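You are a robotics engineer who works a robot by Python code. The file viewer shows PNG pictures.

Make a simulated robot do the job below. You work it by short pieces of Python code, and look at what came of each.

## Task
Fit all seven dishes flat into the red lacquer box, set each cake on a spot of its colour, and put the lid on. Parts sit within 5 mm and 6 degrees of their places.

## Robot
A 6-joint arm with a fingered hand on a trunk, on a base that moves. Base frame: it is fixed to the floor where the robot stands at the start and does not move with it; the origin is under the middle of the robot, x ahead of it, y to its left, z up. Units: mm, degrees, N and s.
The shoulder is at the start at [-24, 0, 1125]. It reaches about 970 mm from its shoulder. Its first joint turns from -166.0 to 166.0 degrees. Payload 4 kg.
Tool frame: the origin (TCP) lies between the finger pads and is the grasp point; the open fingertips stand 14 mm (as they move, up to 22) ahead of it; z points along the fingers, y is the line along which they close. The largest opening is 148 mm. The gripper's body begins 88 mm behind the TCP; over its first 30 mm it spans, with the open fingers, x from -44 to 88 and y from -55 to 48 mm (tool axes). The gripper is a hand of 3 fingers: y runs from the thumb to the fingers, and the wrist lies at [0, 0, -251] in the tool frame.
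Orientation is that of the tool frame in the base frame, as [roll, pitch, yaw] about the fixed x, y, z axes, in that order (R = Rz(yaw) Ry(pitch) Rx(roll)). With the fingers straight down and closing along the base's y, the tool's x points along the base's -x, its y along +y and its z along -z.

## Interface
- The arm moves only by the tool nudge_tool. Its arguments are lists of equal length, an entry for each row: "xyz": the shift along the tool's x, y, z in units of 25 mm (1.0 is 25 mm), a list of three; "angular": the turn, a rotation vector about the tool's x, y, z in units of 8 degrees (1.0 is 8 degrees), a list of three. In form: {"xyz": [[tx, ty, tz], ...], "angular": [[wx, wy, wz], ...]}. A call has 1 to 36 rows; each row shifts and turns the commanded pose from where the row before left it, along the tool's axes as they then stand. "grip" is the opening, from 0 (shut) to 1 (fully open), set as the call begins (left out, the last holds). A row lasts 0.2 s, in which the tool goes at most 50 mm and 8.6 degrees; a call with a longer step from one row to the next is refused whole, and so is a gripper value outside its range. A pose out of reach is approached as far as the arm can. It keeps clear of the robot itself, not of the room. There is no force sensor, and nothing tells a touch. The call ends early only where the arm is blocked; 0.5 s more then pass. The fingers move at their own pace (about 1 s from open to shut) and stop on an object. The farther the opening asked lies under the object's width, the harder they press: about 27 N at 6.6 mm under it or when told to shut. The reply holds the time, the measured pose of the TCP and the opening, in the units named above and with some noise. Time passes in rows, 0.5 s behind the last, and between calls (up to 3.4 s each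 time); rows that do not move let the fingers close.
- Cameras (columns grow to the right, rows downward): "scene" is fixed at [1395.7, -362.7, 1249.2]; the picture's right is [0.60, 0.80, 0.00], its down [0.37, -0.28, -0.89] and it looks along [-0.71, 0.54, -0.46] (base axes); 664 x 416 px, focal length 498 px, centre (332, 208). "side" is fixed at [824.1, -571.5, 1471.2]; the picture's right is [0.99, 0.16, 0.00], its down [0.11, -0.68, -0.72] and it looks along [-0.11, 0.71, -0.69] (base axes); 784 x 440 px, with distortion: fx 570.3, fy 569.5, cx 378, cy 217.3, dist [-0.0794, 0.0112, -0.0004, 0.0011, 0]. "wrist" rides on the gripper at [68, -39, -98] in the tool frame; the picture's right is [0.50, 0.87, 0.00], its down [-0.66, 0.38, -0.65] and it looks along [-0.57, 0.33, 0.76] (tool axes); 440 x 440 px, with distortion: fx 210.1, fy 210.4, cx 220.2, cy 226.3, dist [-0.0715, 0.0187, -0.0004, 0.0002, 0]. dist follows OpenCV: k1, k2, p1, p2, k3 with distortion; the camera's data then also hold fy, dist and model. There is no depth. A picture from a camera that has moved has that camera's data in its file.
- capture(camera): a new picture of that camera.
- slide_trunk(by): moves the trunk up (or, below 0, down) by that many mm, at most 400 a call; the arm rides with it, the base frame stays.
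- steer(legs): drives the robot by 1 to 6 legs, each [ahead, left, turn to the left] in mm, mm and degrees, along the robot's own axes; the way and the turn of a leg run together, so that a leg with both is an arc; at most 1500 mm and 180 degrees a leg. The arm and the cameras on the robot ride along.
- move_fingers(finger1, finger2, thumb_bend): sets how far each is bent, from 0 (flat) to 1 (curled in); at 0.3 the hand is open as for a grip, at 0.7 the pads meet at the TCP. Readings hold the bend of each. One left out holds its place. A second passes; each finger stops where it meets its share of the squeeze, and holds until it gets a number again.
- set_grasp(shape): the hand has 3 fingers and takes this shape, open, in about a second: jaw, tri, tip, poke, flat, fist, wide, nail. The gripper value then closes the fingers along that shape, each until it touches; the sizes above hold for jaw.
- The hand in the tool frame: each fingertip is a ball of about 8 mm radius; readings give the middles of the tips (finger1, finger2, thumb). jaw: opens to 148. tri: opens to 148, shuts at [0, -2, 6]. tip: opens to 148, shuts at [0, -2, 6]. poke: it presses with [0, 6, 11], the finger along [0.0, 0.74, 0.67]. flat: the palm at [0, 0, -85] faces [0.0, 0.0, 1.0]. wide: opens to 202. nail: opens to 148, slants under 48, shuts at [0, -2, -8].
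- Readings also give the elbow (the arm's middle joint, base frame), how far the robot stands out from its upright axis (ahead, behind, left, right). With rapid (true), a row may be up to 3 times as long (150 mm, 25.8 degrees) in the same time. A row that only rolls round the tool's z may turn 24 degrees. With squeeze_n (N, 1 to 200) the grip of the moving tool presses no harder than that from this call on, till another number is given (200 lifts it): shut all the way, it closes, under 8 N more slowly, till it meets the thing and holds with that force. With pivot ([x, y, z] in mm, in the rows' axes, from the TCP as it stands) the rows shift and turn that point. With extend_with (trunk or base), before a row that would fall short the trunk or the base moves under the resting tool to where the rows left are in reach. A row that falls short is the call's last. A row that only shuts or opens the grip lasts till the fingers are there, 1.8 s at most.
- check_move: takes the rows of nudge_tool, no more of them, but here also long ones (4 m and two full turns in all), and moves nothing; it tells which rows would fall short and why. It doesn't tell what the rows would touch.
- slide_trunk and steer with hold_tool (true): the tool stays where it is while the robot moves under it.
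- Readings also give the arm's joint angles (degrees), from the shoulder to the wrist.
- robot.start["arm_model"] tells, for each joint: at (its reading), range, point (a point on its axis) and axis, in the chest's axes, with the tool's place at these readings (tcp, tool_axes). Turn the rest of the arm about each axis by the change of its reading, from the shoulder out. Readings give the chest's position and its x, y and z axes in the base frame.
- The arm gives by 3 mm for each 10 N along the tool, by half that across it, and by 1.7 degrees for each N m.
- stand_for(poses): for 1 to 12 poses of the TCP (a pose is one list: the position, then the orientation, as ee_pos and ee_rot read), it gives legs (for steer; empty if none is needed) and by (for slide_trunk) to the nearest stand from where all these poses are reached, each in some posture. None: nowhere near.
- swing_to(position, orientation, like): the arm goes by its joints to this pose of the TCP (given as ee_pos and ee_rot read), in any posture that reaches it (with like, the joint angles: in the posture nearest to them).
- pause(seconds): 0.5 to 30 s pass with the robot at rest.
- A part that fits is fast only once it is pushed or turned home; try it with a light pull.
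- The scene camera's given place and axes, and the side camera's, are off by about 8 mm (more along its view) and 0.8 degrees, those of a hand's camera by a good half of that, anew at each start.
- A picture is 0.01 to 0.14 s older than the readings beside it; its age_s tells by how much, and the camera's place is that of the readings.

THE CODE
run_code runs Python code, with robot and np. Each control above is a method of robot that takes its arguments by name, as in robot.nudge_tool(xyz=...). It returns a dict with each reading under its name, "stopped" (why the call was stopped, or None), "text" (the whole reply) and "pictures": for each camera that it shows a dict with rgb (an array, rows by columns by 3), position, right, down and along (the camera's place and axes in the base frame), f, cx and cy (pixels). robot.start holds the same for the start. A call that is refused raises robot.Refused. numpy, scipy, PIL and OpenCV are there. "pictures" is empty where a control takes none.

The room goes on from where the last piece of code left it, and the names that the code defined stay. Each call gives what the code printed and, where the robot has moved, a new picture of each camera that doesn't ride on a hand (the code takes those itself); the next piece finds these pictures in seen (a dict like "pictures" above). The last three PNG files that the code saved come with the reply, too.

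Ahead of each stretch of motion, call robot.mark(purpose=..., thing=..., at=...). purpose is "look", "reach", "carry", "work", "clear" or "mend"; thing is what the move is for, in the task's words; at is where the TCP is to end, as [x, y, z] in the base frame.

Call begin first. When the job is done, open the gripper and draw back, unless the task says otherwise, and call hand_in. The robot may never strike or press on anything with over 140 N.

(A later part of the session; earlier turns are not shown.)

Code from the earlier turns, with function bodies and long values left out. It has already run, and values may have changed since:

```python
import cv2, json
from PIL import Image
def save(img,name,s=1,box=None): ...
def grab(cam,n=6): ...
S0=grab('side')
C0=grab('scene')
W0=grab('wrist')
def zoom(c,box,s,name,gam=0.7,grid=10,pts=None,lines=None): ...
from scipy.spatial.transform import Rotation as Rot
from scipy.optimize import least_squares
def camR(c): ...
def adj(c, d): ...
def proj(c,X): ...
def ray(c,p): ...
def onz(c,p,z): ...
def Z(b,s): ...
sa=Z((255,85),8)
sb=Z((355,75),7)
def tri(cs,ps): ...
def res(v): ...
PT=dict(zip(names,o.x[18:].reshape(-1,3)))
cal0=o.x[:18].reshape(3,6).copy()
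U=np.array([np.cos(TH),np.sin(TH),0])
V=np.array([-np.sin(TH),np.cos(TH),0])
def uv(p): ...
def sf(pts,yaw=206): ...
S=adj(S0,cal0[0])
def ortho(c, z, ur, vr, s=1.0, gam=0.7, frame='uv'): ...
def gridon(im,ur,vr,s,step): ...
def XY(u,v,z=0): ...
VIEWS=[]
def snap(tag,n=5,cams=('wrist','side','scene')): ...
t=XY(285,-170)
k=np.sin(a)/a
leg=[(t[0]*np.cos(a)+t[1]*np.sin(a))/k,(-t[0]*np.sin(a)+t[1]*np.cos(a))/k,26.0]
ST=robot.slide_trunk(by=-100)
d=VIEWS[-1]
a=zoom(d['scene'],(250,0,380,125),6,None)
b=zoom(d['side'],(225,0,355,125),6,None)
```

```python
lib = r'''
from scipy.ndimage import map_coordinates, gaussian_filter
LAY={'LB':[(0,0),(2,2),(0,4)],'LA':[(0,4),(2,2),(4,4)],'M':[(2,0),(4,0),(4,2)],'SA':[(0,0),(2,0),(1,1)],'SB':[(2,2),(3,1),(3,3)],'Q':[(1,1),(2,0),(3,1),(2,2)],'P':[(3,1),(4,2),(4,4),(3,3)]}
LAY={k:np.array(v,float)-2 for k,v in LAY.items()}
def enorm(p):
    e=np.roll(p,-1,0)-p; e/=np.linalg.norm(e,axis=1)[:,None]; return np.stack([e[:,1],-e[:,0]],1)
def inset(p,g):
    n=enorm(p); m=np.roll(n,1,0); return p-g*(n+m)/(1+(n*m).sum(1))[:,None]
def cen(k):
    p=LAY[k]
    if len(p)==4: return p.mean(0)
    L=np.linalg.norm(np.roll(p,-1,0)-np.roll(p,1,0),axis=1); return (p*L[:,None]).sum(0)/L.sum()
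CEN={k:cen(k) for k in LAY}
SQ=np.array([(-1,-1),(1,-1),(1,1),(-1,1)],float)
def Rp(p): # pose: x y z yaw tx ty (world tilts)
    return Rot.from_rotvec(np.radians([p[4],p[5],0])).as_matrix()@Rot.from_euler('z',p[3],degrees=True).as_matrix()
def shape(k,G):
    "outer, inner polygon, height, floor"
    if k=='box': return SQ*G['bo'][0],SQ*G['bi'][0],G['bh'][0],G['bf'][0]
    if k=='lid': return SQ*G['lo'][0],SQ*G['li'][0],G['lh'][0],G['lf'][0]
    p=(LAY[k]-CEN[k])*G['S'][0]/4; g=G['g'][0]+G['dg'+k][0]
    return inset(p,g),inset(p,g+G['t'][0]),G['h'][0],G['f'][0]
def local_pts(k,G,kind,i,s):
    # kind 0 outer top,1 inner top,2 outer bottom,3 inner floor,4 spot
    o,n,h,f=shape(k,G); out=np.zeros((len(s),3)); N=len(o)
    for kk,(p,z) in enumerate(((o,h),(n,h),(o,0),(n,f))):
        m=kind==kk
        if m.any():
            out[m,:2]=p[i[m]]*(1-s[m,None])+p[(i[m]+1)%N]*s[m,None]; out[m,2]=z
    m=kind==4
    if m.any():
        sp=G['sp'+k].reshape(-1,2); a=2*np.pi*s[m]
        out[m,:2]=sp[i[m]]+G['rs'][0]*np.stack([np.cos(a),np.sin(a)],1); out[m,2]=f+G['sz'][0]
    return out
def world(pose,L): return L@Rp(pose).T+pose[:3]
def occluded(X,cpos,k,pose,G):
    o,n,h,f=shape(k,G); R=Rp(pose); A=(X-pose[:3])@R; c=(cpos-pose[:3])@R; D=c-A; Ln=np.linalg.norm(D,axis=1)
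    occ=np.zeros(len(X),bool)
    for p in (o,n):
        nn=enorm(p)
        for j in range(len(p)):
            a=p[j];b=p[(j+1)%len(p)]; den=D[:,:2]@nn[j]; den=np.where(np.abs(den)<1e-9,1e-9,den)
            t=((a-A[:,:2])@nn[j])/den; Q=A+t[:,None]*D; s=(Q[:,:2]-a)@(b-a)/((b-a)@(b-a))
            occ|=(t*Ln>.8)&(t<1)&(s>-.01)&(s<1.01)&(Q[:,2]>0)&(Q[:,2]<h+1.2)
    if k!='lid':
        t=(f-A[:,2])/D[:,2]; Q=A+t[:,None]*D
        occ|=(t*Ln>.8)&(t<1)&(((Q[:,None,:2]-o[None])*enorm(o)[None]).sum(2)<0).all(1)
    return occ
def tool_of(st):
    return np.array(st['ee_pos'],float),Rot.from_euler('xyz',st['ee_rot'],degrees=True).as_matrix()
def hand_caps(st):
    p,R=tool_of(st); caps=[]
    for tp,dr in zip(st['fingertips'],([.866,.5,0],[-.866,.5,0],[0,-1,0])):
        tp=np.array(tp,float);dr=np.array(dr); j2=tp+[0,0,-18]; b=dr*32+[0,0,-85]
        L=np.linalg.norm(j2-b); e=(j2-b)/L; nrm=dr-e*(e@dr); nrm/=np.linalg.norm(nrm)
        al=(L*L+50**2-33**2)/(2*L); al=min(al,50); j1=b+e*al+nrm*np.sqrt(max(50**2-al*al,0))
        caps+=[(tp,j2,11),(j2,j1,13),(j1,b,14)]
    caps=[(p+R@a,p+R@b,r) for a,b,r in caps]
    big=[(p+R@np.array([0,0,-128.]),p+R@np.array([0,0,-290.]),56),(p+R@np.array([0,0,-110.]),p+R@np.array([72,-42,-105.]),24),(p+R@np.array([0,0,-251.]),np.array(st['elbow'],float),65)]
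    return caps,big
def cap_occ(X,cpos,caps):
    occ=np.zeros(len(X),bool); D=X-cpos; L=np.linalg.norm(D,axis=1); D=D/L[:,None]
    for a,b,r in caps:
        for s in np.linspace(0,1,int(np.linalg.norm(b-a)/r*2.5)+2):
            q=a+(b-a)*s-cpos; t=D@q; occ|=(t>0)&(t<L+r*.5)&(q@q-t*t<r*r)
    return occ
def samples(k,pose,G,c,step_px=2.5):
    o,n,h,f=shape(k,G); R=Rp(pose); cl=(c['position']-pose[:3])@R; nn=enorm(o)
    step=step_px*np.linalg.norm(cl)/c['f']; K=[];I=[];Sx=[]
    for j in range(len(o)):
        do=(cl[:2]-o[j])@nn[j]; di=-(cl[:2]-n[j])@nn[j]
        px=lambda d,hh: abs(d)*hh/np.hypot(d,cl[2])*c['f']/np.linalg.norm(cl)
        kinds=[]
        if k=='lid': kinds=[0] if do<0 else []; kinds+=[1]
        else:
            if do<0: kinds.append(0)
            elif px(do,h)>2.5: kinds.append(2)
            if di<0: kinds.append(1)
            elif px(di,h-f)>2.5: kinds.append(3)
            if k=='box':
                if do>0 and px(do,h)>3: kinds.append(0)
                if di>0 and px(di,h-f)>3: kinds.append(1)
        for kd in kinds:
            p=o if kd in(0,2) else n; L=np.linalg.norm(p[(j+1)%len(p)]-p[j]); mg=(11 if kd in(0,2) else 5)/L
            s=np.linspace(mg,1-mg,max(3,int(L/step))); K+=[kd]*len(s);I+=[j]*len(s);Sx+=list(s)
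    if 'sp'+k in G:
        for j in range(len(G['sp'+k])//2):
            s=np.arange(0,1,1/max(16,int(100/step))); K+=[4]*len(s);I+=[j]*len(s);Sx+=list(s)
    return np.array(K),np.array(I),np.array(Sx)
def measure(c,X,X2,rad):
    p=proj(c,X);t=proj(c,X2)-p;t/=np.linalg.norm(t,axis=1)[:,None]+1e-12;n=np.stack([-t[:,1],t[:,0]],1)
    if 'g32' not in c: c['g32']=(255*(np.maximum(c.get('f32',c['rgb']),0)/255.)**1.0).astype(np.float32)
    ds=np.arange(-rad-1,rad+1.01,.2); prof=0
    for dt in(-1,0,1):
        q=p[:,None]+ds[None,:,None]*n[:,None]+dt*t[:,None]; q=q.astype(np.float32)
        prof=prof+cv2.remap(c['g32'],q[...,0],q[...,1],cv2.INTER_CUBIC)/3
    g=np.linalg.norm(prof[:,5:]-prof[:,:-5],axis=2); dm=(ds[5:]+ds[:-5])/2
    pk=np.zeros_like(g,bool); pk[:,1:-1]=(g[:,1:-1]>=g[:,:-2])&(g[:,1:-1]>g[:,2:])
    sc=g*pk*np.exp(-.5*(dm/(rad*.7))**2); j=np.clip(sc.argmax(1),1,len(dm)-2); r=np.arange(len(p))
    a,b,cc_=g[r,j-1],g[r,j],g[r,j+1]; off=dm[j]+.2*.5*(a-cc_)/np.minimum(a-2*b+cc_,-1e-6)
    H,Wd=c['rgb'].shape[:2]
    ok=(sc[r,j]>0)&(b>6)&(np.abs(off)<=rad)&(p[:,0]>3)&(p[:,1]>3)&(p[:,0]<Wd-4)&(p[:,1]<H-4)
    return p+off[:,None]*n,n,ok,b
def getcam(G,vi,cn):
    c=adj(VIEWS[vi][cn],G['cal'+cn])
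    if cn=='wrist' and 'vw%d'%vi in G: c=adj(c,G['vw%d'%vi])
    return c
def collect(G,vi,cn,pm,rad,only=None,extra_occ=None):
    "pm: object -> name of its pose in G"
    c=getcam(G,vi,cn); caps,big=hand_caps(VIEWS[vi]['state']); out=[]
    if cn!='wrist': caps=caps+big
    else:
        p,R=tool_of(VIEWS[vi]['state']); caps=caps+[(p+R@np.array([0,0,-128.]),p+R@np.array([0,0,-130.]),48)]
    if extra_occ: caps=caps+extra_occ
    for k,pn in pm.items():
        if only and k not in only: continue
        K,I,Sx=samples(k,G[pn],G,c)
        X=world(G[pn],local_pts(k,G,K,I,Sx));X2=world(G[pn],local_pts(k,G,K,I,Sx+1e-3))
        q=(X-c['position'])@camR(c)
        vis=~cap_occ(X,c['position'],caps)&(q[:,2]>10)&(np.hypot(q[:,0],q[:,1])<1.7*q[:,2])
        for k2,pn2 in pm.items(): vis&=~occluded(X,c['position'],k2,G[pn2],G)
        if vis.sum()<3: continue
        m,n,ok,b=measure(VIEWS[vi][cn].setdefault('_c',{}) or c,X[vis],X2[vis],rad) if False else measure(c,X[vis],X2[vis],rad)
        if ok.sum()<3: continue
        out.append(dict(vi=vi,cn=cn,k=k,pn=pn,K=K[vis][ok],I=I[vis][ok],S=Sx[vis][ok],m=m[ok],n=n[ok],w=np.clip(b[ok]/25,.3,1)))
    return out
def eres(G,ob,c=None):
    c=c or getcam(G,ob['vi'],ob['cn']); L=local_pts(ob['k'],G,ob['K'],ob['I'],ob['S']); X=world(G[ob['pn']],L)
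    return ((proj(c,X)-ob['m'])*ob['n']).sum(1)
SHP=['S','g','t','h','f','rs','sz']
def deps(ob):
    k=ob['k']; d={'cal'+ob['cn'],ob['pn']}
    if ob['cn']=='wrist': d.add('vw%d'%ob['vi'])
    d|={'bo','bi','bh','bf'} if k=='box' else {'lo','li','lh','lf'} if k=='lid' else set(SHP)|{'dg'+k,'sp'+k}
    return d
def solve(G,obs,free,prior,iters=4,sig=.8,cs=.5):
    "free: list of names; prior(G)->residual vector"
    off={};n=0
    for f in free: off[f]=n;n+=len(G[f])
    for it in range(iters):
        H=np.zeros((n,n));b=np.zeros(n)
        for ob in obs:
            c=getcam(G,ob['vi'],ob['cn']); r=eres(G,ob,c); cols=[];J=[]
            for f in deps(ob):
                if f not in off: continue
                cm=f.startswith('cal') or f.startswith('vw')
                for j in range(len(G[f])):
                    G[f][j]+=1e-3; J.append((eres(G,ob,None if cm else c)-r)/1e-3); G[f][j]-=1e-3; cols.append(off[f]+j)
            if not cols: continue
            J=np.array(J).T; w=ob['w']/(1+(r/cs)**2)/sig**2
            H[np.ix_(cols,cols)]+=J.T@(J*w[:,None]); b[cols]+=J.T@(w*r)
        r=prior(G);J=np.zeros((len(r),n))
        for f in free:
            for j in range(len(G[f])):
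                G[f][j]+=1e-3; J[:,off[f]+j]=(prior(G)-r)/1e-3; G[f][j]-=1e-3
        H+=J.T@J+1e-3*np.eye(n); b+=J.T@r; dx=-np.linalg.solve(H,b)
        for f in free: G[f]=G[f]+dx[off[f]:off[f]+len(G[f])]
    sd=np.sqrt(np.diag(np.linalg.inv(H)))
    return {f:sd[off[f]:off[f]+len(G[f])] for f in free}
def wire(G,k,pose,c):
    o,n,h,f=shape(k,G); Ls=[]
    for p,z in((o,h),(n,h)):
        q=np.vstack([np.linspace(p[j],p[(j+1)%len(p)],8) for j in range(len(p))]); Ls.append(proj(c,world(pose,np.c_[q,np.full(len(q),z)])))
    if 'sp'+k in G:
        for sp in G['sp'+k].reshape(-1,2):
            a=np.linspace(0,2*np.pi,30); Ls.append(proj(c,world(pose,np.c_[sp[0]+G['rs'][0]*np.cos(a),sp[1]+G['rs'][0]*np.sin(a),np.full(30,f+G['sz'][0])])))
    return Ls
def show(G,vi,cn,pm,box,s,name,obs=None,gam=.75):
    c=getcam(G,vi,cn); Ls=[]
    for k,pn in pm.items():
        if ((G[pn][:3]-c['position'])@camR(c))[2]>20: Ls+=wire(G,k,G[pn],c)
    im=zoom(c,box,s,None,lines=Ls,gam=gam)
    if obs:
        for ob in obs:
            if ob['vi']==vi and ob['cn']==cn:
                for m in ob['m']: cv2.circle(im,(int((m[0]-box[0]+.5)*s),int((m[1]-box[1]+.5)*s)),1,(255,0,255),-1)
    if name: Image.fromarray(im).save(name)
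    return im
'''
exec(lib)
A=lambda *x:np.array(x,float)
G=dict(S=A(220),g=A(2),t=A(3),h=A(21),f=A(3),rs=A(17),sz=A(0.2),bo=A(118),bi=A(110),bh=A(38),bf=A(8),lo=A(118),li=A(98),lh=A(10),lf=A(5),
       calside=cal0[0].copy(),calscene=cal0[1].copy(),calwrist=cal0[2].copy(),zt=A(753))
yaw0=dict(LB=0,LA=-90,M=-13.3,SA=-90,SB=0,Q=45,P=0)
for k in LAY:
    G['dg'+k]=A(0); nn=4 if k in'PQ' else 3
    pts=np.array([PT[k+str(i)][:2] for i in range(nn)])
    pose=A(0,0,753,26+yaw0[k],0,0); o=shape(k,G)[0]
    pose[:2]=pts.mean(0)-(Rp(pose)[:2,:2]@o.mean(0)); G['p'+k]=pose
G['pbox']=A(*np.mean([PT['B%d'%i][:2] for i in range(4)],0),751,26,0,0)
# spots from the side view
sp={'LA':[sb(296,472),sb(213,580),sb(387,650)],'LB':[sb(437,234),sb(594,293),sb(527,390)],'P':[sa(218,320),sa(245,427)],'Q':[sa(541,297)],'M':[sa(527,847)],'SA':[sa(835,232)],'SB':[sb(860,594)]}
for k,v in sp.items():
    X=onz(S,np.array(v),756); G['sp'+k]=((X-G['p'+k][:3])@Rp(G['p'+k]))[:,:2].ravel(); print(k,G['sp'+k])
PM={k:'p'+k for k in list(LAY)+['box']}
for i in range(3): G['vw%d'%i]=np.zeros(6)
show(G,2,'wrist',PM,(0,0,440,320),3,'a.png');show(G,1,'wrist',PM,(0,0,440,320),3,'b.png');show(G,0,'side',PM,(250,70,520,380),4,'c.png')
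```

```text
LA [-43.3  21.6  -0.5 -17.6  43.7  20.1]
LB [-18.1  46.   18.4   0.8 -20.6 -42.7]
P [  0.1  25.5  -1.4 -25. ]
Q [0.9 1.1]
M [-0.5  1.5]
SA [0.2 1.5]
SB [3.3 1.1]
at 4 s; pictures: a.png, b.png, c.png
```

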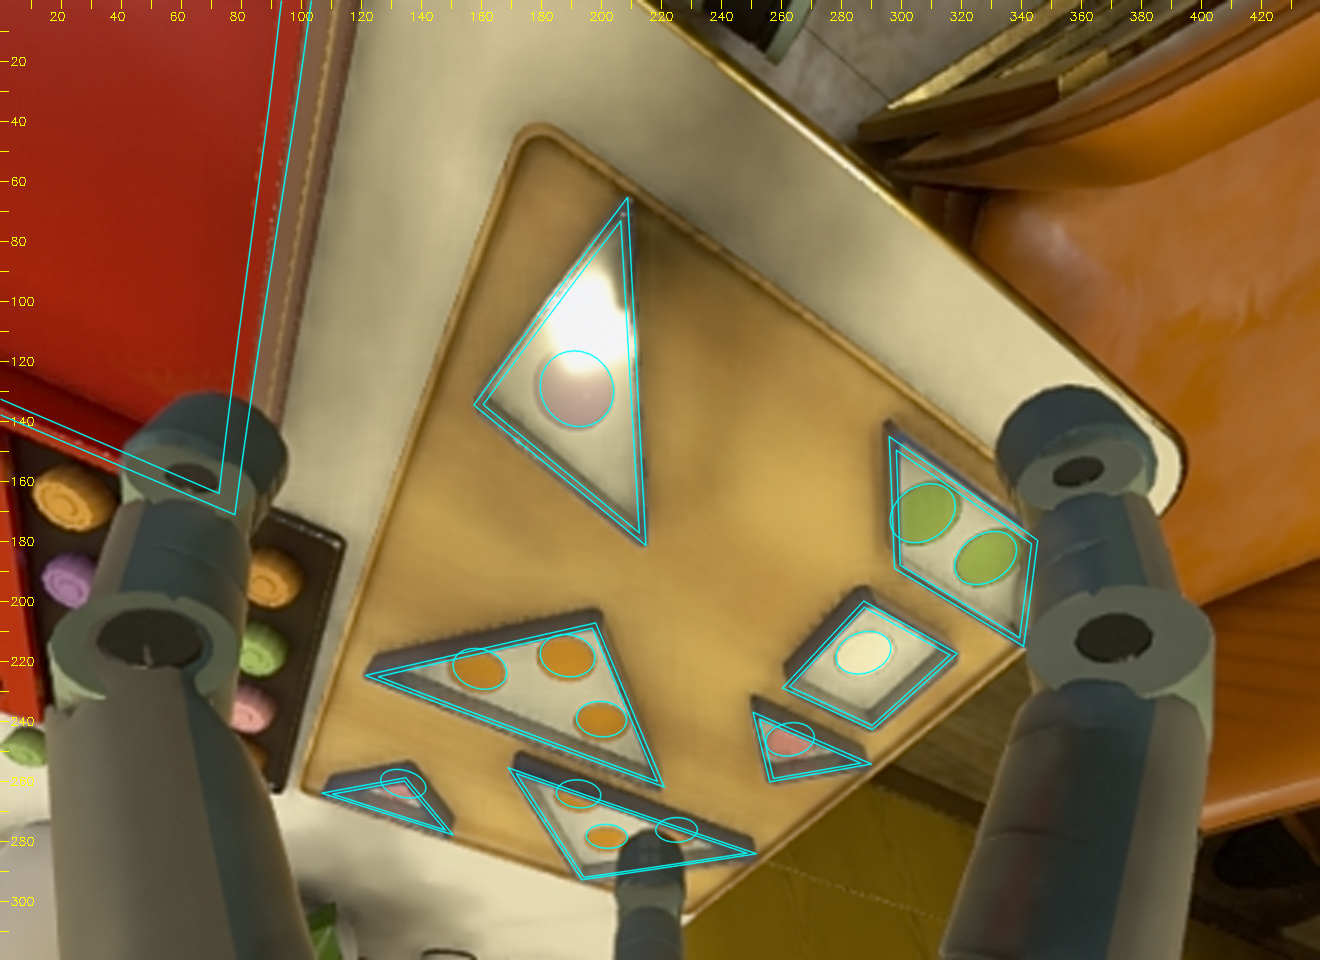

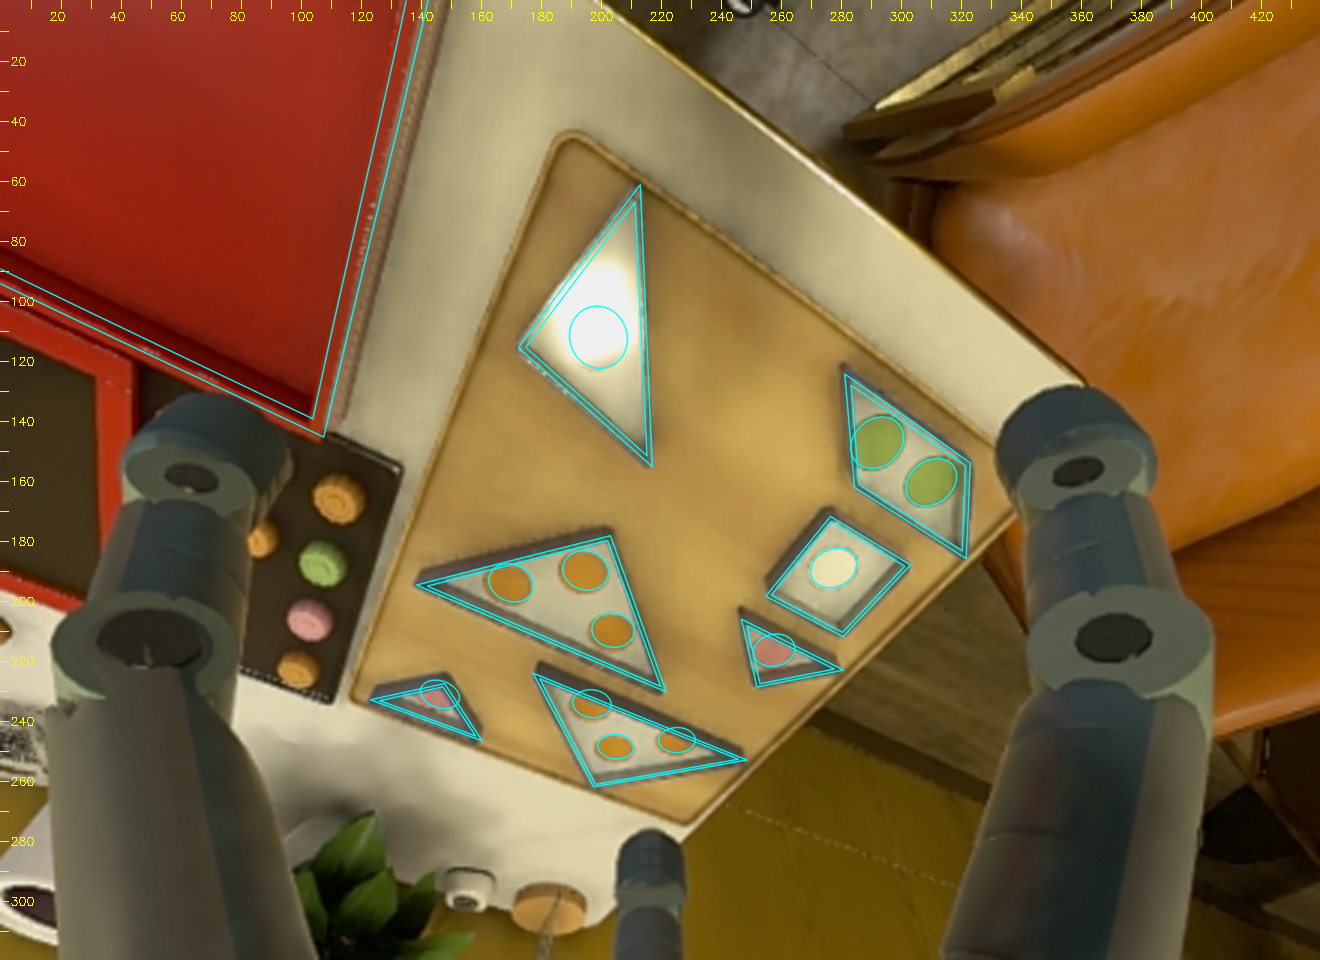

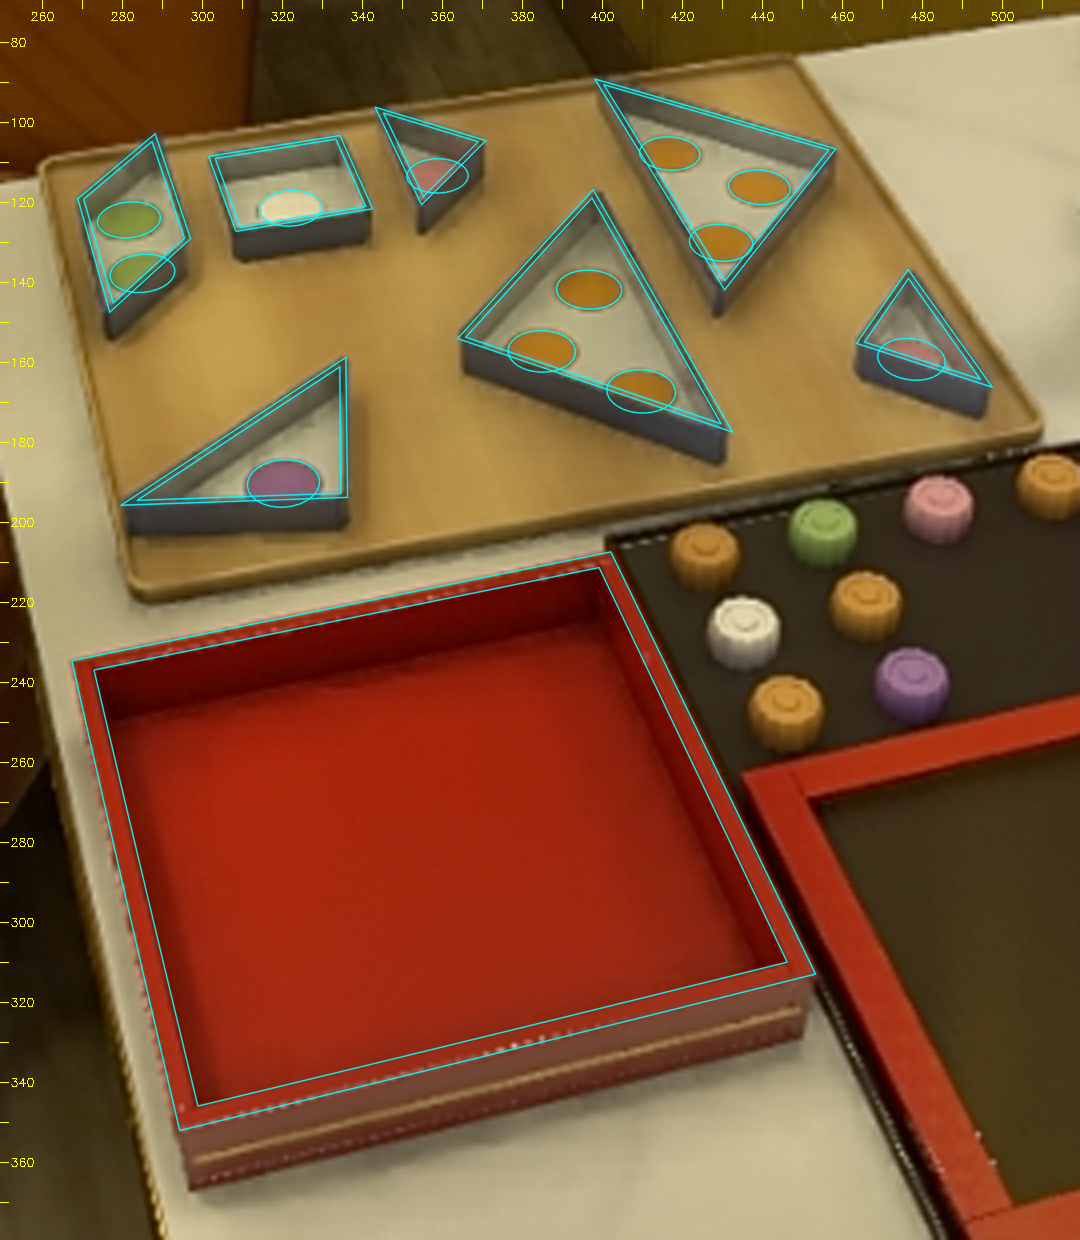

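```python
np.set_printoptions(precision=2,suppress=True,linewidth=170)
import time
def prior0(G):
    r=[G['calside']/A(5,5,8,.5,.5,.5),G['calscene']/A(5,5,8,.5,.5,.5),G['calwrist']/A(3,3,4,.3,.3,.3)]
    for n in G:
        if n.startswith('vw'): r.append(G[n]/A(.3,.3,.3,.08,.08,.08))
    for k in LAY:
        p=G['p'+k]; r.append(A(p[2]-G['zt'][0],p[4],p[5])/.02); r.append(G['dg'+k]/.3)
    r.append(G['pbox'][4:]/.02); r.append((G['sz']-.3)/.3)
    return np.concatenate(r)
free0=SHP+['bo','bi','bh','bf','calside','calscene','calwrist','zt','pbox']+[a+k for k in LAY for a in('p','dg','sp')]+['vw0','vw1','vw2']
VL=[(0,'wrist'),(1,'wrist'),(2,'wrist'),(0,'side'),(0,'scene')]
t0=time.time()
for rad in(2.5,2,1.5,1.2):
    OB=sum([collect(G,vi,cn,PM,rad) for vi,cn in VL],[])
    sd=solve(G,OB,free0,prior0,3)
    print(rad,[(vi,cn,np.round(np.median(np.abs(np.concatenate([eres(G,o) for o in OB if (o['vi'],o['cn'])==(vi,cn)]))),2)) for vi,cn in VL],time.time()-t0)
for f in free0: print(f,G[f],sd[f])
show(G,2,'wrist',PM,(100,55,350,300),5,'a.png',OB);show(G,0,'side',PM,(250,70,520,380),4,'c.png',OB)
```

```text
2.5 [(0, 'wrist', np.float64(0.15)), (1, 'wrist', np.float64(0.19)), (2, 'wrist', np.float64(0.19)), (0, 'side', np.float64(0.15)), (0, 'scene', np.float64(0.13))] 4.800185203552246
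2 [(0, 'wrist', np.float64(0.14)), (1, 'wrist', np.float64(0.13)), (2, 'wrist', np.float64(0.13)), (0, 'side', np.float64(0.12)), (0, 'scene', np.float64(0.12))] 9.59186577796936
1.5 [(0, 'wrist', np.float64(0.14)), (1, 'wrist', np.float64(0.12)), (2, 'wrist', np.float64(0.12)), (0, 'side', np.float64(0.11)), (0, 'scene', np.float64(0.12))] 14.578941345214844
1.2 [(0, 'wrist', np.float64(0.13)), (1, 'wrist', np.float64(0.11)), (2, 'wrist', np.float64(0.12)), (0, 'side', np.float64(0.11)), (0, 'scene', np.float64(0.12))] 19.640490293502808
S [221.33] [2.81]
g [0.78] [0.46]
t [2.91] [0.14]
h [19.82] [0.23]
f [1.73] [0.2]
rs [18.49] [0.11]
sz [0.36] [0.2]
bo [118.58] [0.33]
bi [110.69] [0.32]
bh [40.47] [0.24]
bf [7.3] [0.28]
calside [ 4.2  -3.07  0.69 -0.5   0.07 -0.43] [2.79 2.39 3.87 0.05 0.1  0.1 ]
calscene [-0.05  9.24  6.13 -0.48  0.16  0.3 ] [3.1  2.62 3.99 0.05 0.12 0.07]
calwrist [ 1.31  0.48 -5.45 -0.5  -0.1   0.17] [1.61 1.97 2.39 0.08 0.11 0.11]
zt [758.1] [2.63]
pbox [702.86  -1.55 751.99  25.95  -0.    -0.  ] [1.87 2.07 2.63 0.13 0.02 0.02]
pLB [781.34 489.3  758.1   24.51   0.    -0.  ] [1.88 1.72 2.63 0.18 0.02 0.02]
dgLB [-0.06] [0.19]
spLB [-20.85  43.87  17.28  -0.29 -20.8  -44.39] [0.62 0.74 0.54 0.61 0.69 0.71]
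pLA [716.73 338.65 758.11 -65.53   0.    -0.  ] [1.74 1.65 2.63 0.16 0.02 0.02]
dgLA [0.06] [0.19]
spLA [-43.82  20.39   0.05 -17.66  44.12  20.49] [0.45 0.42 0.42 0.4  0.46 0.49]
pM [596.14 211.03 758.1   12.21   0.     0.  ] [1.6  1.68 2.63 0.19 0.02 0.02]
dgM [0.17] [0.14]
spM [-0.44 -0.05] [0.32 0.3 ]
pSA [619.32 475.94 758.1  -65.1    0.    -0.  ] [1.63 1.58 2.63 0.42 0.02 0.02]
dgSA [-0.09] [0.2]
spSA [-0.43  0.69] [0.78 0.86]
pSB [883.37 353.83 758.1   24.58   0.     0.  ] [2.05 1.85 2.63 0.46 0.02 0.02]
dgSB [-0.06] [0.21]
spSB [0.65 0.84] [0.94 1.03]
pQ [547.   431.98 758.1   69.67   0.     0.  ] [1.53 1.5  2.63 0.38 0.02 0.02]
dgQ [-0.04] [0.16]
spQ [-2.06 -0.79] [0.49 0.45]
pP [473.39 384.47 758.1   24.61   0.     0.  ] [1.45 1.51 2.63 0.22 0.02 0.02]
dgP [0.02] [0.15]
spP [  0.08  24.91  -0.26 -24.93] [0.37 0.5  0.37 0.47]
vw0 [ 0.    0.11 -0.12 -0.09 -0.02 -0.04] [0.3  0.29 0.29 0.06 0.07 0.06]
vw1 [ 0.15 -0.17  0.08  0.02  0.06  0.05] [0.27 0.27 0.24 0.05 0.06 0.05]
vw2 [-0.14  0.07  0.01  0.04 -0.05 -0.  ] [0.27 0.27 0.25 0.05 0.06 0.05]
at 4 s; pictures: a.png, c.png
```

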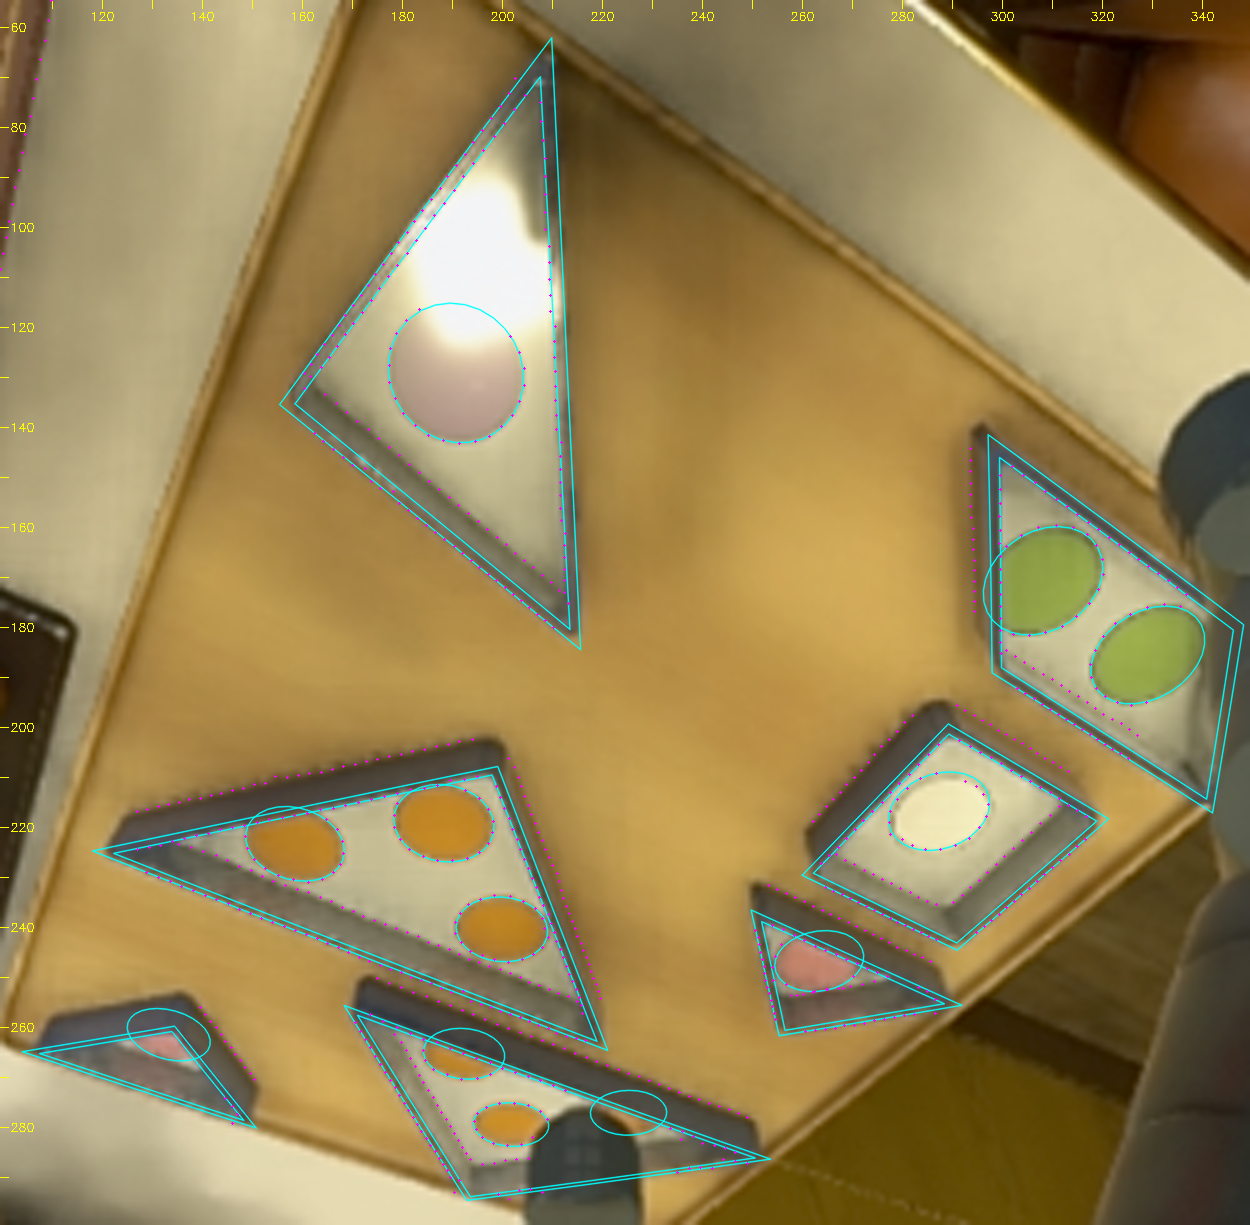

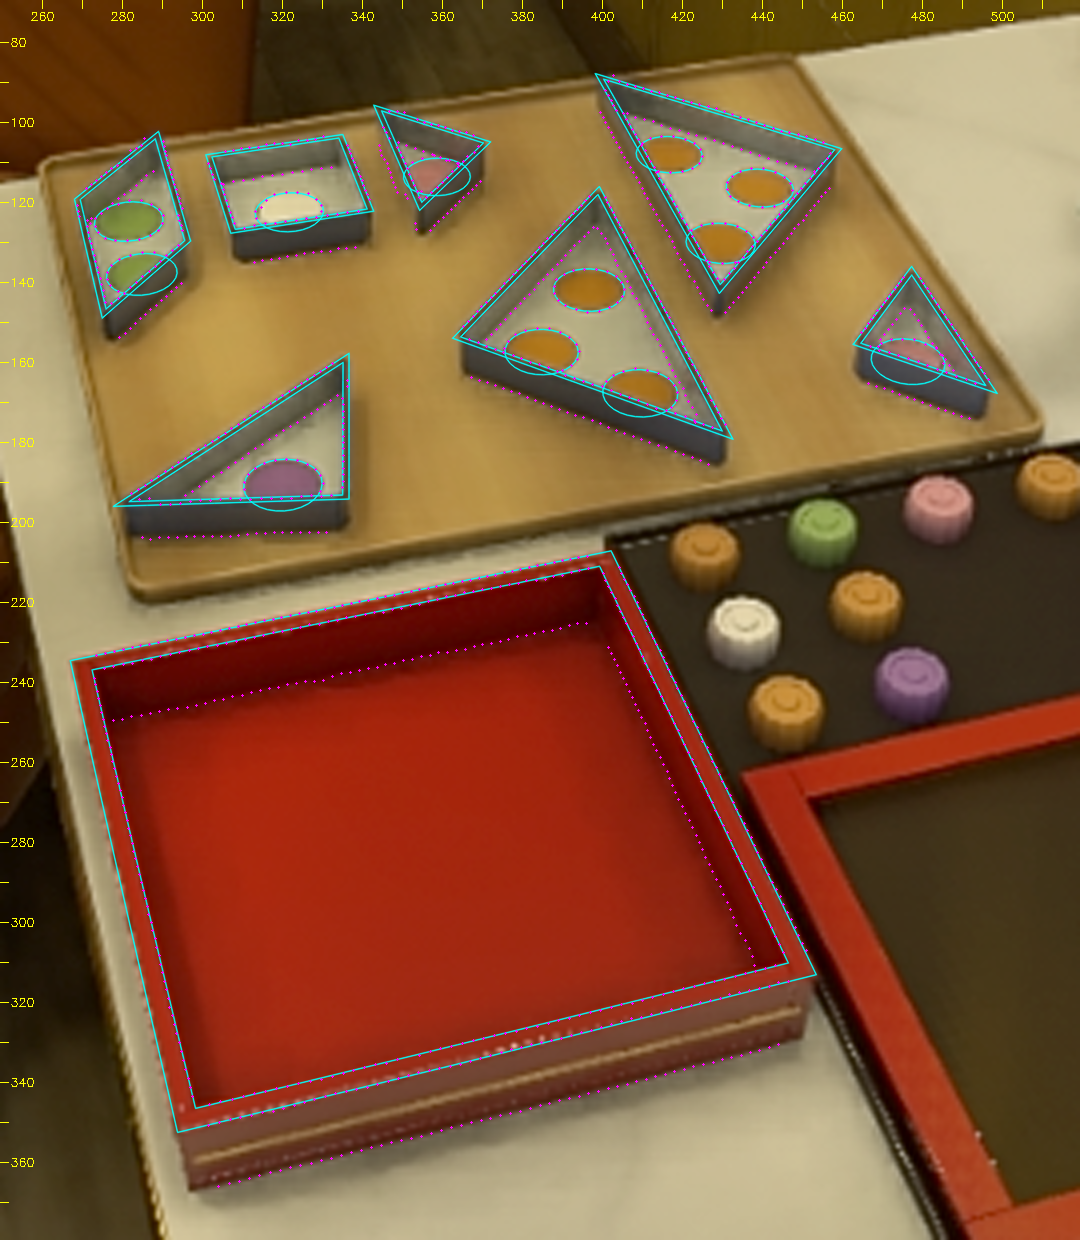

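```python
AM=robot.start['arm_model']; JI=[0,1,3,4,5,6]
def chest(st):
    R=np.array(st['chest axes'],float).T; u,_,vt=np.linalg.svd(R); return np.array(st['chest position'],float),u@vt
def fk(q,ch):
    R=np.eye(3);p=np.zeros(3)
    for j in JI:
        ax=np.array(AM['axis'][j]);ax=ax/np.linalg.norm(ax);pt=np.array(AM['point'][j]);Rj=Rot.from_rotvec(ax*np.radians(q[j]-AM['at'][j])).as_matrix()
        p=p+R@(pt-Rj@pt);R=R@Rj
    return ch[0]+ch[1]@(p+R@np.array(AM['tcp'])),ch[1]@R@np.array(AM['tool_axes']).T
def Rdown(n): # n: direction of tool y, degrees from the table's u axis
    return Rot.from_euler('xyz',[180,0,n+26+90],degrees=True).as_matrix()
def ik(p,R,ch,q0):
    lo=np.array([AM['range'][j][0] for j in JI]);hi=np.array([AM['range'][j][1] for j in JI]);lo[-1]=-400;hi[-1]=400
    def f(x):
        q=np.zeros(7);q[JI]=x;a,B=fk(q,ch);return np.r_[a-p,200*Rot.from_matrix(B@R.T).as_rotvec()]
    o=least_squares(f,np.clip(np.array(q0,float)[JI],lo+.1,hi-.1),bounds=(lo,hi)); q=np.zeros(7);q[JI]=o.x; return q,np.linalg.norm(o.fun)
print(fk(ST['joint angles'],chest(ST))[0],ST['ee_pos'])
def test(shift=(0,0),L=None):
    ch=chest(ST); ch=(ch[0]+XY(*shift),ch[1])
    for nme,u,v,z,n in L:
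        b=np.degrees(np.arctan2(v+169-shift[1],u-246-shift[0])); q,e=ik(XY(u,v,z),Rdown(n),ch,[-b,20,0,90,0,50,-(n-b)])
        print(nme,np.round(q[JI]),round(e,1))
L=[('M pick',612,-45,773,121),('M place',712,-390,775,135),('LB pick',941,60,773,-45),('LB place',595,-347,775,-45),('LA pick',770,-45,773,-135),('LA place',668,-272,775,-45),('SB',949,-69,773,60),('SA place',592,-380,775,45),('P place',687,-300,775,0),('o5',973,-278,768,0),('spot',547,-265,775,0),('spot hi',547,-265,830,0)]
test((0,0),L);print();test((50,0),L)
```

```text
[560.75 228.74 957.41] [558.7, 229.2, 957.9]
M pick [-19.  20. 128.  -9.  22. -94.] 0.0
M place [  26.   32.  101.    8.   37. -167.] 0.0
LB pick [-19.  74.  12.  -3.  82.  64.] 5.0
LB place [ 27.  21. 127.  12.  23.   7.] 0.0
LA pick [-14.  34.  96.  -4.  40. 151.] 0.0
LA place [ 14.  23. 118.   6.  28.  26.] 0.0
SB [ -8.  63.  34.  -2.  72. -51.] 0.0
SA place [ 32.  22. 124.  13.  25. -89.] 0.0
P place [ 17.  26. 113.   6.  31. -22.] 0.0
o5 [ 9. 74. 12.  2. 82. -9.] 7.2
spot [ 18.  14. 140.  13.  15. -30.] 0.0
spot hi [ 18.   5. 140.   8.  26. -25.] 0.0

M pick [-22.  17. 136. -13.  18. -87.] 0.0
M place [  28.   28.  111.   10.   32. -171.] 0.0
LB pick [-20.  56.  50.  -4.  64.  66.] 0.0
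LB place [ 31.  18. 135.  17.  19.  -2.] 0.0
LA pick [-15.  29. 107.  -5.  34. 154.] 0.0
LA place [ 16.  19. 128.   8.  23.  23.] 0.0
SB [ -9.  51.  60.  -2.  58. -50.] 0.0
SA place [ 36.  19. 132.  18.  21. -97.] 0.0
P place [ 19.  22. 123.   8.  25. -26.] 0.0
o5 [  9.  56.  49.   2.  64. -10.] 0.0
spot [ 21.  12. 147.  18.  13. -38.] 6.1
spot hi [ 22.   1. 147.  10.  23. -31.] 2.6
at 4 s; pictures: none, as the robot has not moved
```

```python
mot=r'''
def rows_for(p0,R0,wps,vmax=38.,wmax=7.5,ease=True,blend=0):
    "wps: list of (p,R). One eased path through them."
    Ps=[np.array(p0,float)]+[np.array(w[0],float) for w in wps]; Rs=[R0]+[w[1] for w in wps]
    vs=[w[2] if len(w)>2 else vmax for w in wps]
    T=[max(np.linalg.norm(Ps[i+1]-Ps[i])/vs[i],np.degrees(np.linalg.norm(Rot.from_matrix(Rs[i].T@Rs[i+1]).as_rotvec()))/wmax,1e-6) for i in range(len(wps))]
    cum=np.r_[0,np.cumsum(T)]; tot=cum[-1]
    n=max(1,int(np.ceil(tot+(1.0 if ease and tot>1.5 else 0))))
    w=np.ones(n)
    if ease and n>2: w[0]=w[-1]=.5
    ts=np.cumsum(w)/w.sum()*tot
    def at(t):
        t=np.clip(t,0,tot); i=min(np.searchsorted(cum,t,side='right')-1,len(T)-1); s=(t-cum[i])/T[i]
        return Ps[i]+(Ps[i+1]-Ps[i])*s,Rs[i]@Rot.from_rotvec(Rot.from_matrix(Rs[i].T@Rs[i+1]).as_rotvec()*s).as_matrix()
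    xyz=[];ang=[];p,R=Ps[0],Rs[0]
    for t in ts:
        q,Q=at(t); xyz.append((R.T@(q-p)/25).tolist()); ang.append((np.degrees(Rot.from_matrix(R.T@Q).as_rotvec())/8).tolist()); p,R=q,Q
    return xyz,ang
def brief(st):
    print('t',st['time_s'],'stopped',st['stopped'],'pos',st['ee_pos'],'uv',uv(st['ee_pos']),'rot',st['ee_rot'],'open',st['opening'],'q',st['joint angles']);print('   tips',st['fingertips'],st['bend'],'chest',st['chest position'])
def go(wps,grip=None,pre=0,post=0,squeeze=None,start=None,**kw):
    global ST,CMD
    p0,R0=start if start is not None else CMD
    xyz,ang=rows_for(p0,R0,wps,**kw)
    z=[[0.,0.,0.]]; xyz=z*pre+xyz+z*post; ang=z*pre+ang+z*post
    a=dict(xyz=xyz,angular=ang)
    if grip is not None: a['grip']=float(grip)
    if squeeze is not None: a['squeeze_n']=float(squeeze)
    ST=robot.nudge_tool(**a); CMD=(np.array(wps[-1][0],float),wps[-1][1])
    p,R=tool_of(ST); brief(ST); print('   rows',len(xyz),'err',p-CMD[0],np.degrees(Rot.from_matrix(R@CMD[1].T).as_rotvec()))
    if ST['stopped']: print(ST['text'])
    return ST
def fingers(grip,squeeze=None,n=1):
    global ST
    a=dict(xyz=[[0.,0.,0.]]*n,angular=[[0.,0.,0.]]*n,grip=float(grip))
    if squeeze is not None: a['squeeze_n']=float(squeeze)
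    ST=robot.nudge_tool(**a); brief(ST); return ST
def wall_grip(k,pose,j,s,yoff=4.0):
    "TCP xy and tool y direction for a pinch of wall j, s mm from its first corner, thumb inside"
    o=shape(k,G)[0]; nn=enorm(o)[j]; e=o[(j+1)%len(o)]-o[j]; e=e/np.linalg.norm(e)
    q=o[j]+e*s+nn*(yoff-G['t'][0]/2); R=Rp(pose); w=R@np.r_[nn,0]
    return world(pose,np.r_[q,0]),np.degrees(np.arctan2(w[1],w[0]))-26
def Zp(p,z): return np.array([p[0],p[1],z],float)
'''
exec(mot)
G['pbox'][3]-=90
CMD=tool_of(ST)
o=shape('M',G)[0]; Lh=np.linalg.norm(o[0]-o[2]); print(o,Lh)
gp,gn=wall_grip('M',G['pM'],2,Lh/2); print(gp,uv(gp),gn)
robot.mark(purpose='reach',thing='medium triangle dish',at=Zp(gp,777).tolist())
go([(Zp(gp,822),Rdown(gn))],grip=0.2)
d=snap('M hover'); G['vw%d'%(len(VIEWS)-1)]=np.zeros(6)
show(G,len(VIEWS)-1,'wrist',PM,(0,0,440,440),2.5,'a.png')
pc=proj(getcam(G,0,'scene'),CMD[0]).astype(int);ps=proj(getcam(G,0,'side'),CMD[0]).astype(int)
a=zoom(d['scene'],(pc[0]-50,pc[1]-75,pc[0]+50,pc[1]+45),7,None);b=zoom(d['side'],(ps[0]-50,ps[1]-75,ps[0]+50,ps[1]+45),7,None)
Image.fromarray(np.hstack([a,b])).save('c.png')
```

```text
[[-75.96 -31.46]
 [ 31.46 -31.46]
 [ 31.46  75.96]] 151.91745363349426
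[567.55 229.44 758.1 ] [610.69 -42.58] 121.21461602088877
t 6.0 stopped None pos [568.7, 226.5, 821.8] uv [610.44 -45.72] rot [-180.0, 0.0, -123.1] open 56.7 q [-19.7, 13.0, 0.0, 127.1, -7.4, 30.0, -95.3]
   tips [[26.7, 16.2, 6.0], [-27.4, 15.7, 5.9], [-0.4, -41.2, 5.7]] [0.57, 0.57, 0.52] chest [268.1, -57.2, 1030.9]
   rows 6 err [ 1.15 -2.94 -0.2 ] [-0.   -0.   -0.31]
at 6 s; pictures: scene, side, a.png, c.png
```

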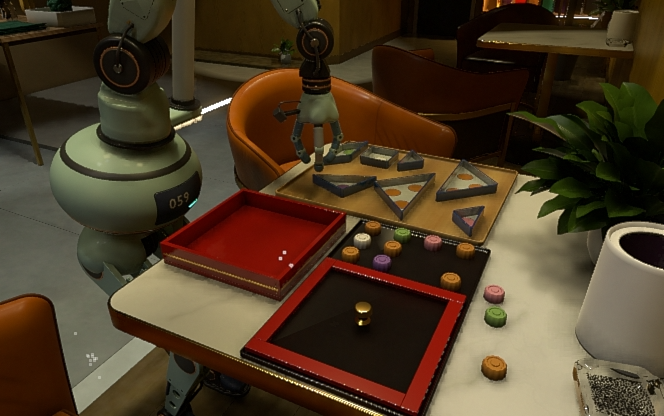

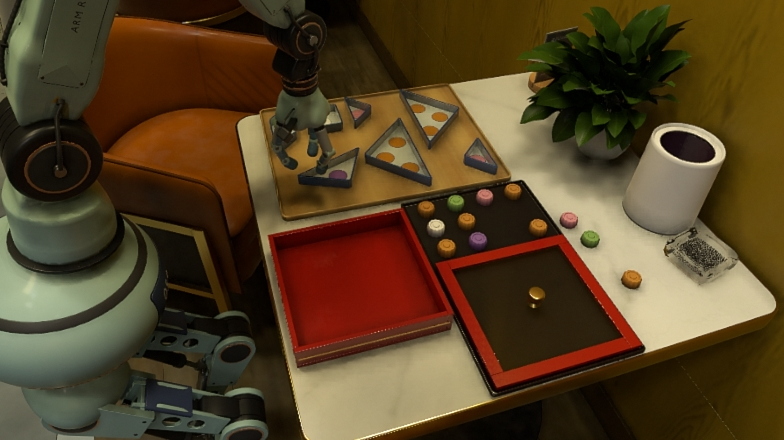

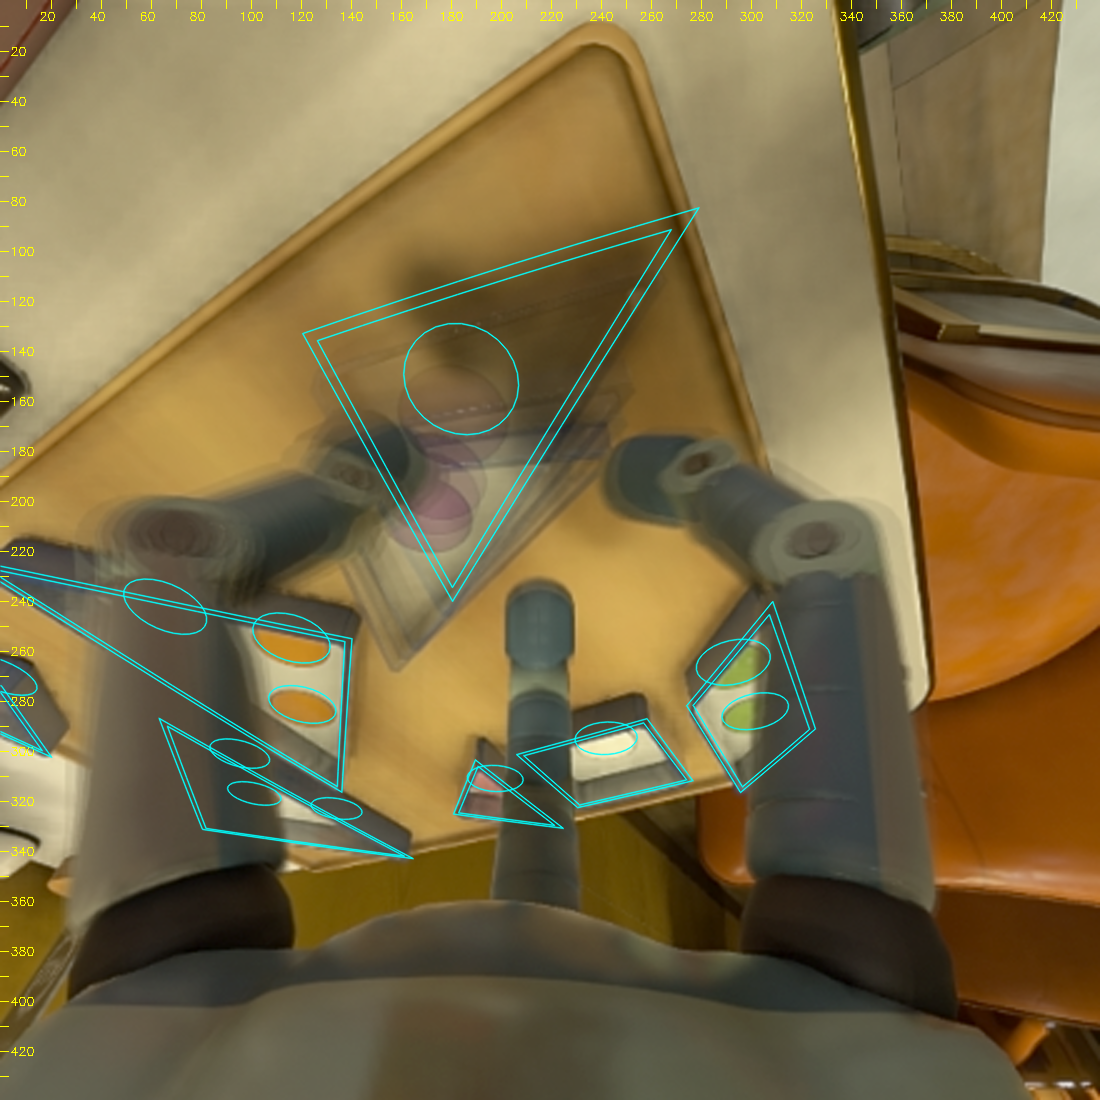

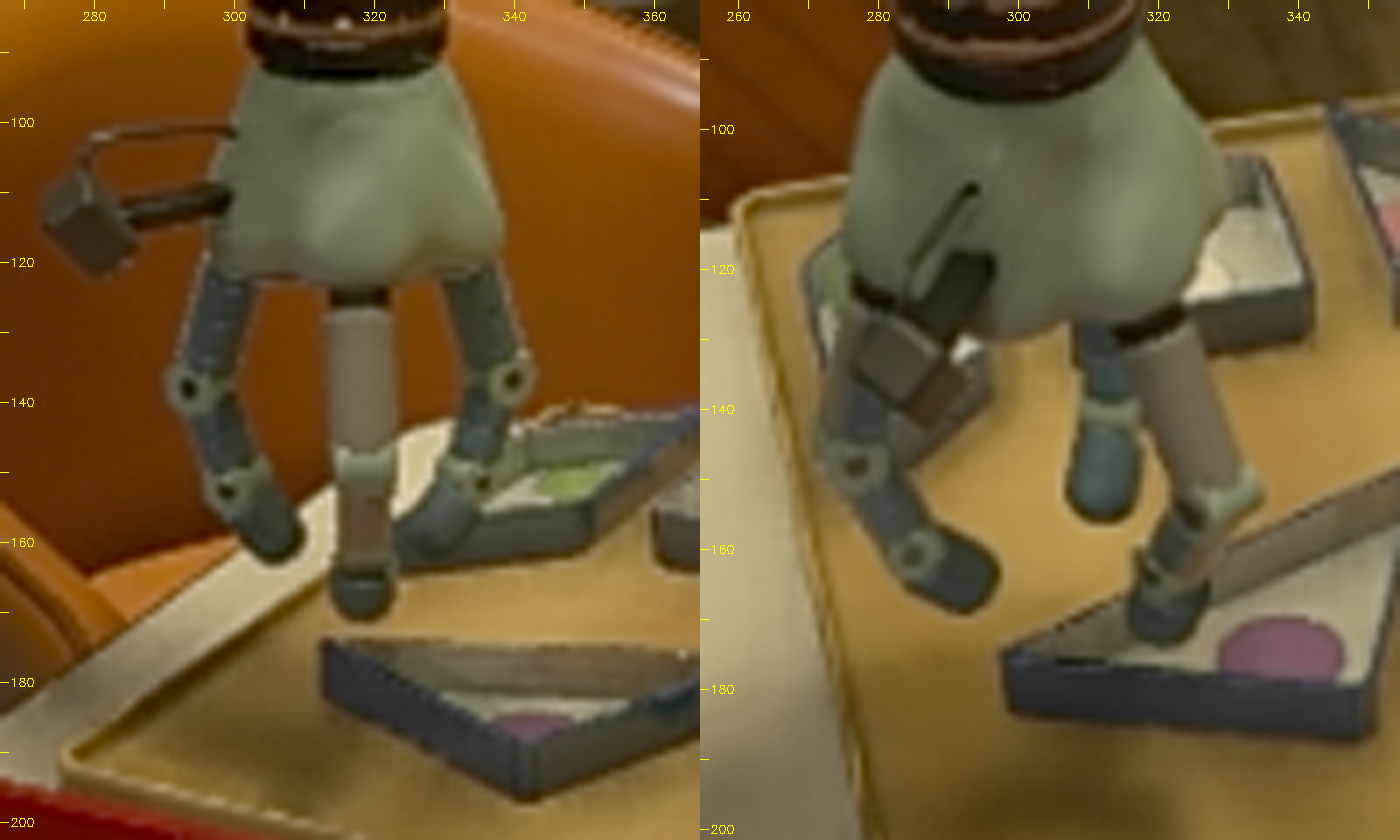

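```python
r=robot.capture(camera='wrist'); print(r['text'], r.get('taken'))
ims=[]
for cn in('wrist','side','scene'):
    c=grab(cn,3); ims.append(c)
print(ims[0]['position'],VIEWS[-1]['wrist']['position'])
zoom(ims[0],(0,0,440,440),2.5,'a.png',grid=0)
a=zoom(ims[2],(pc[0]-50,pc[1]-65,pc[0]+70,pc[1]+55),6,None);b=zoom(ims[1],(ps[0]-50,ps[1]-65,ps[0]+70,ps[1]+55),6,None)
Image.fromarray(np.hstack([a,b])).save('c.png')
print(ST['text'])
```

```text
taken 
[563.8 149.4 920.8] [563.8 149.4 920.8]
time_s: 6.0
ee_pos: [568.7, 226.5, 821.8]
ee_rot: [-180.0, 0.0, -123.1]
opening: 56.7
shape: jaw
bend: [0.57, 0.57, 0.52]
fingertips: [[26.7, 16.2, 6.0], [-27.4, 15.7, 5.9], [-0.4, -41.2, 5.7]]
joint angles: [-19.7, 13.0, 0.0, 127.1, -7.4, 30.0, -95.3]
elbow: [436.4, 68.5, 1351.1]
joints allow a turn about the tool's z of: [260.0, -70.0]
trunk travel left (down, up): [-175.0, 142.0]
robot x, y, heading: [329.1, -29.4, 25.8]
stands out: [386.0, 313.0, 336.0, 260.0]
chest position: [268.1, -57.2, 1030.9]
chest axes: [[0.8839, 0.4284, -0.1875], [-0.4362, 0.8999, 0.0], [0.1688, 0.0818, 0.9823]]
at 6 s; pictures: a.png, c.png
```

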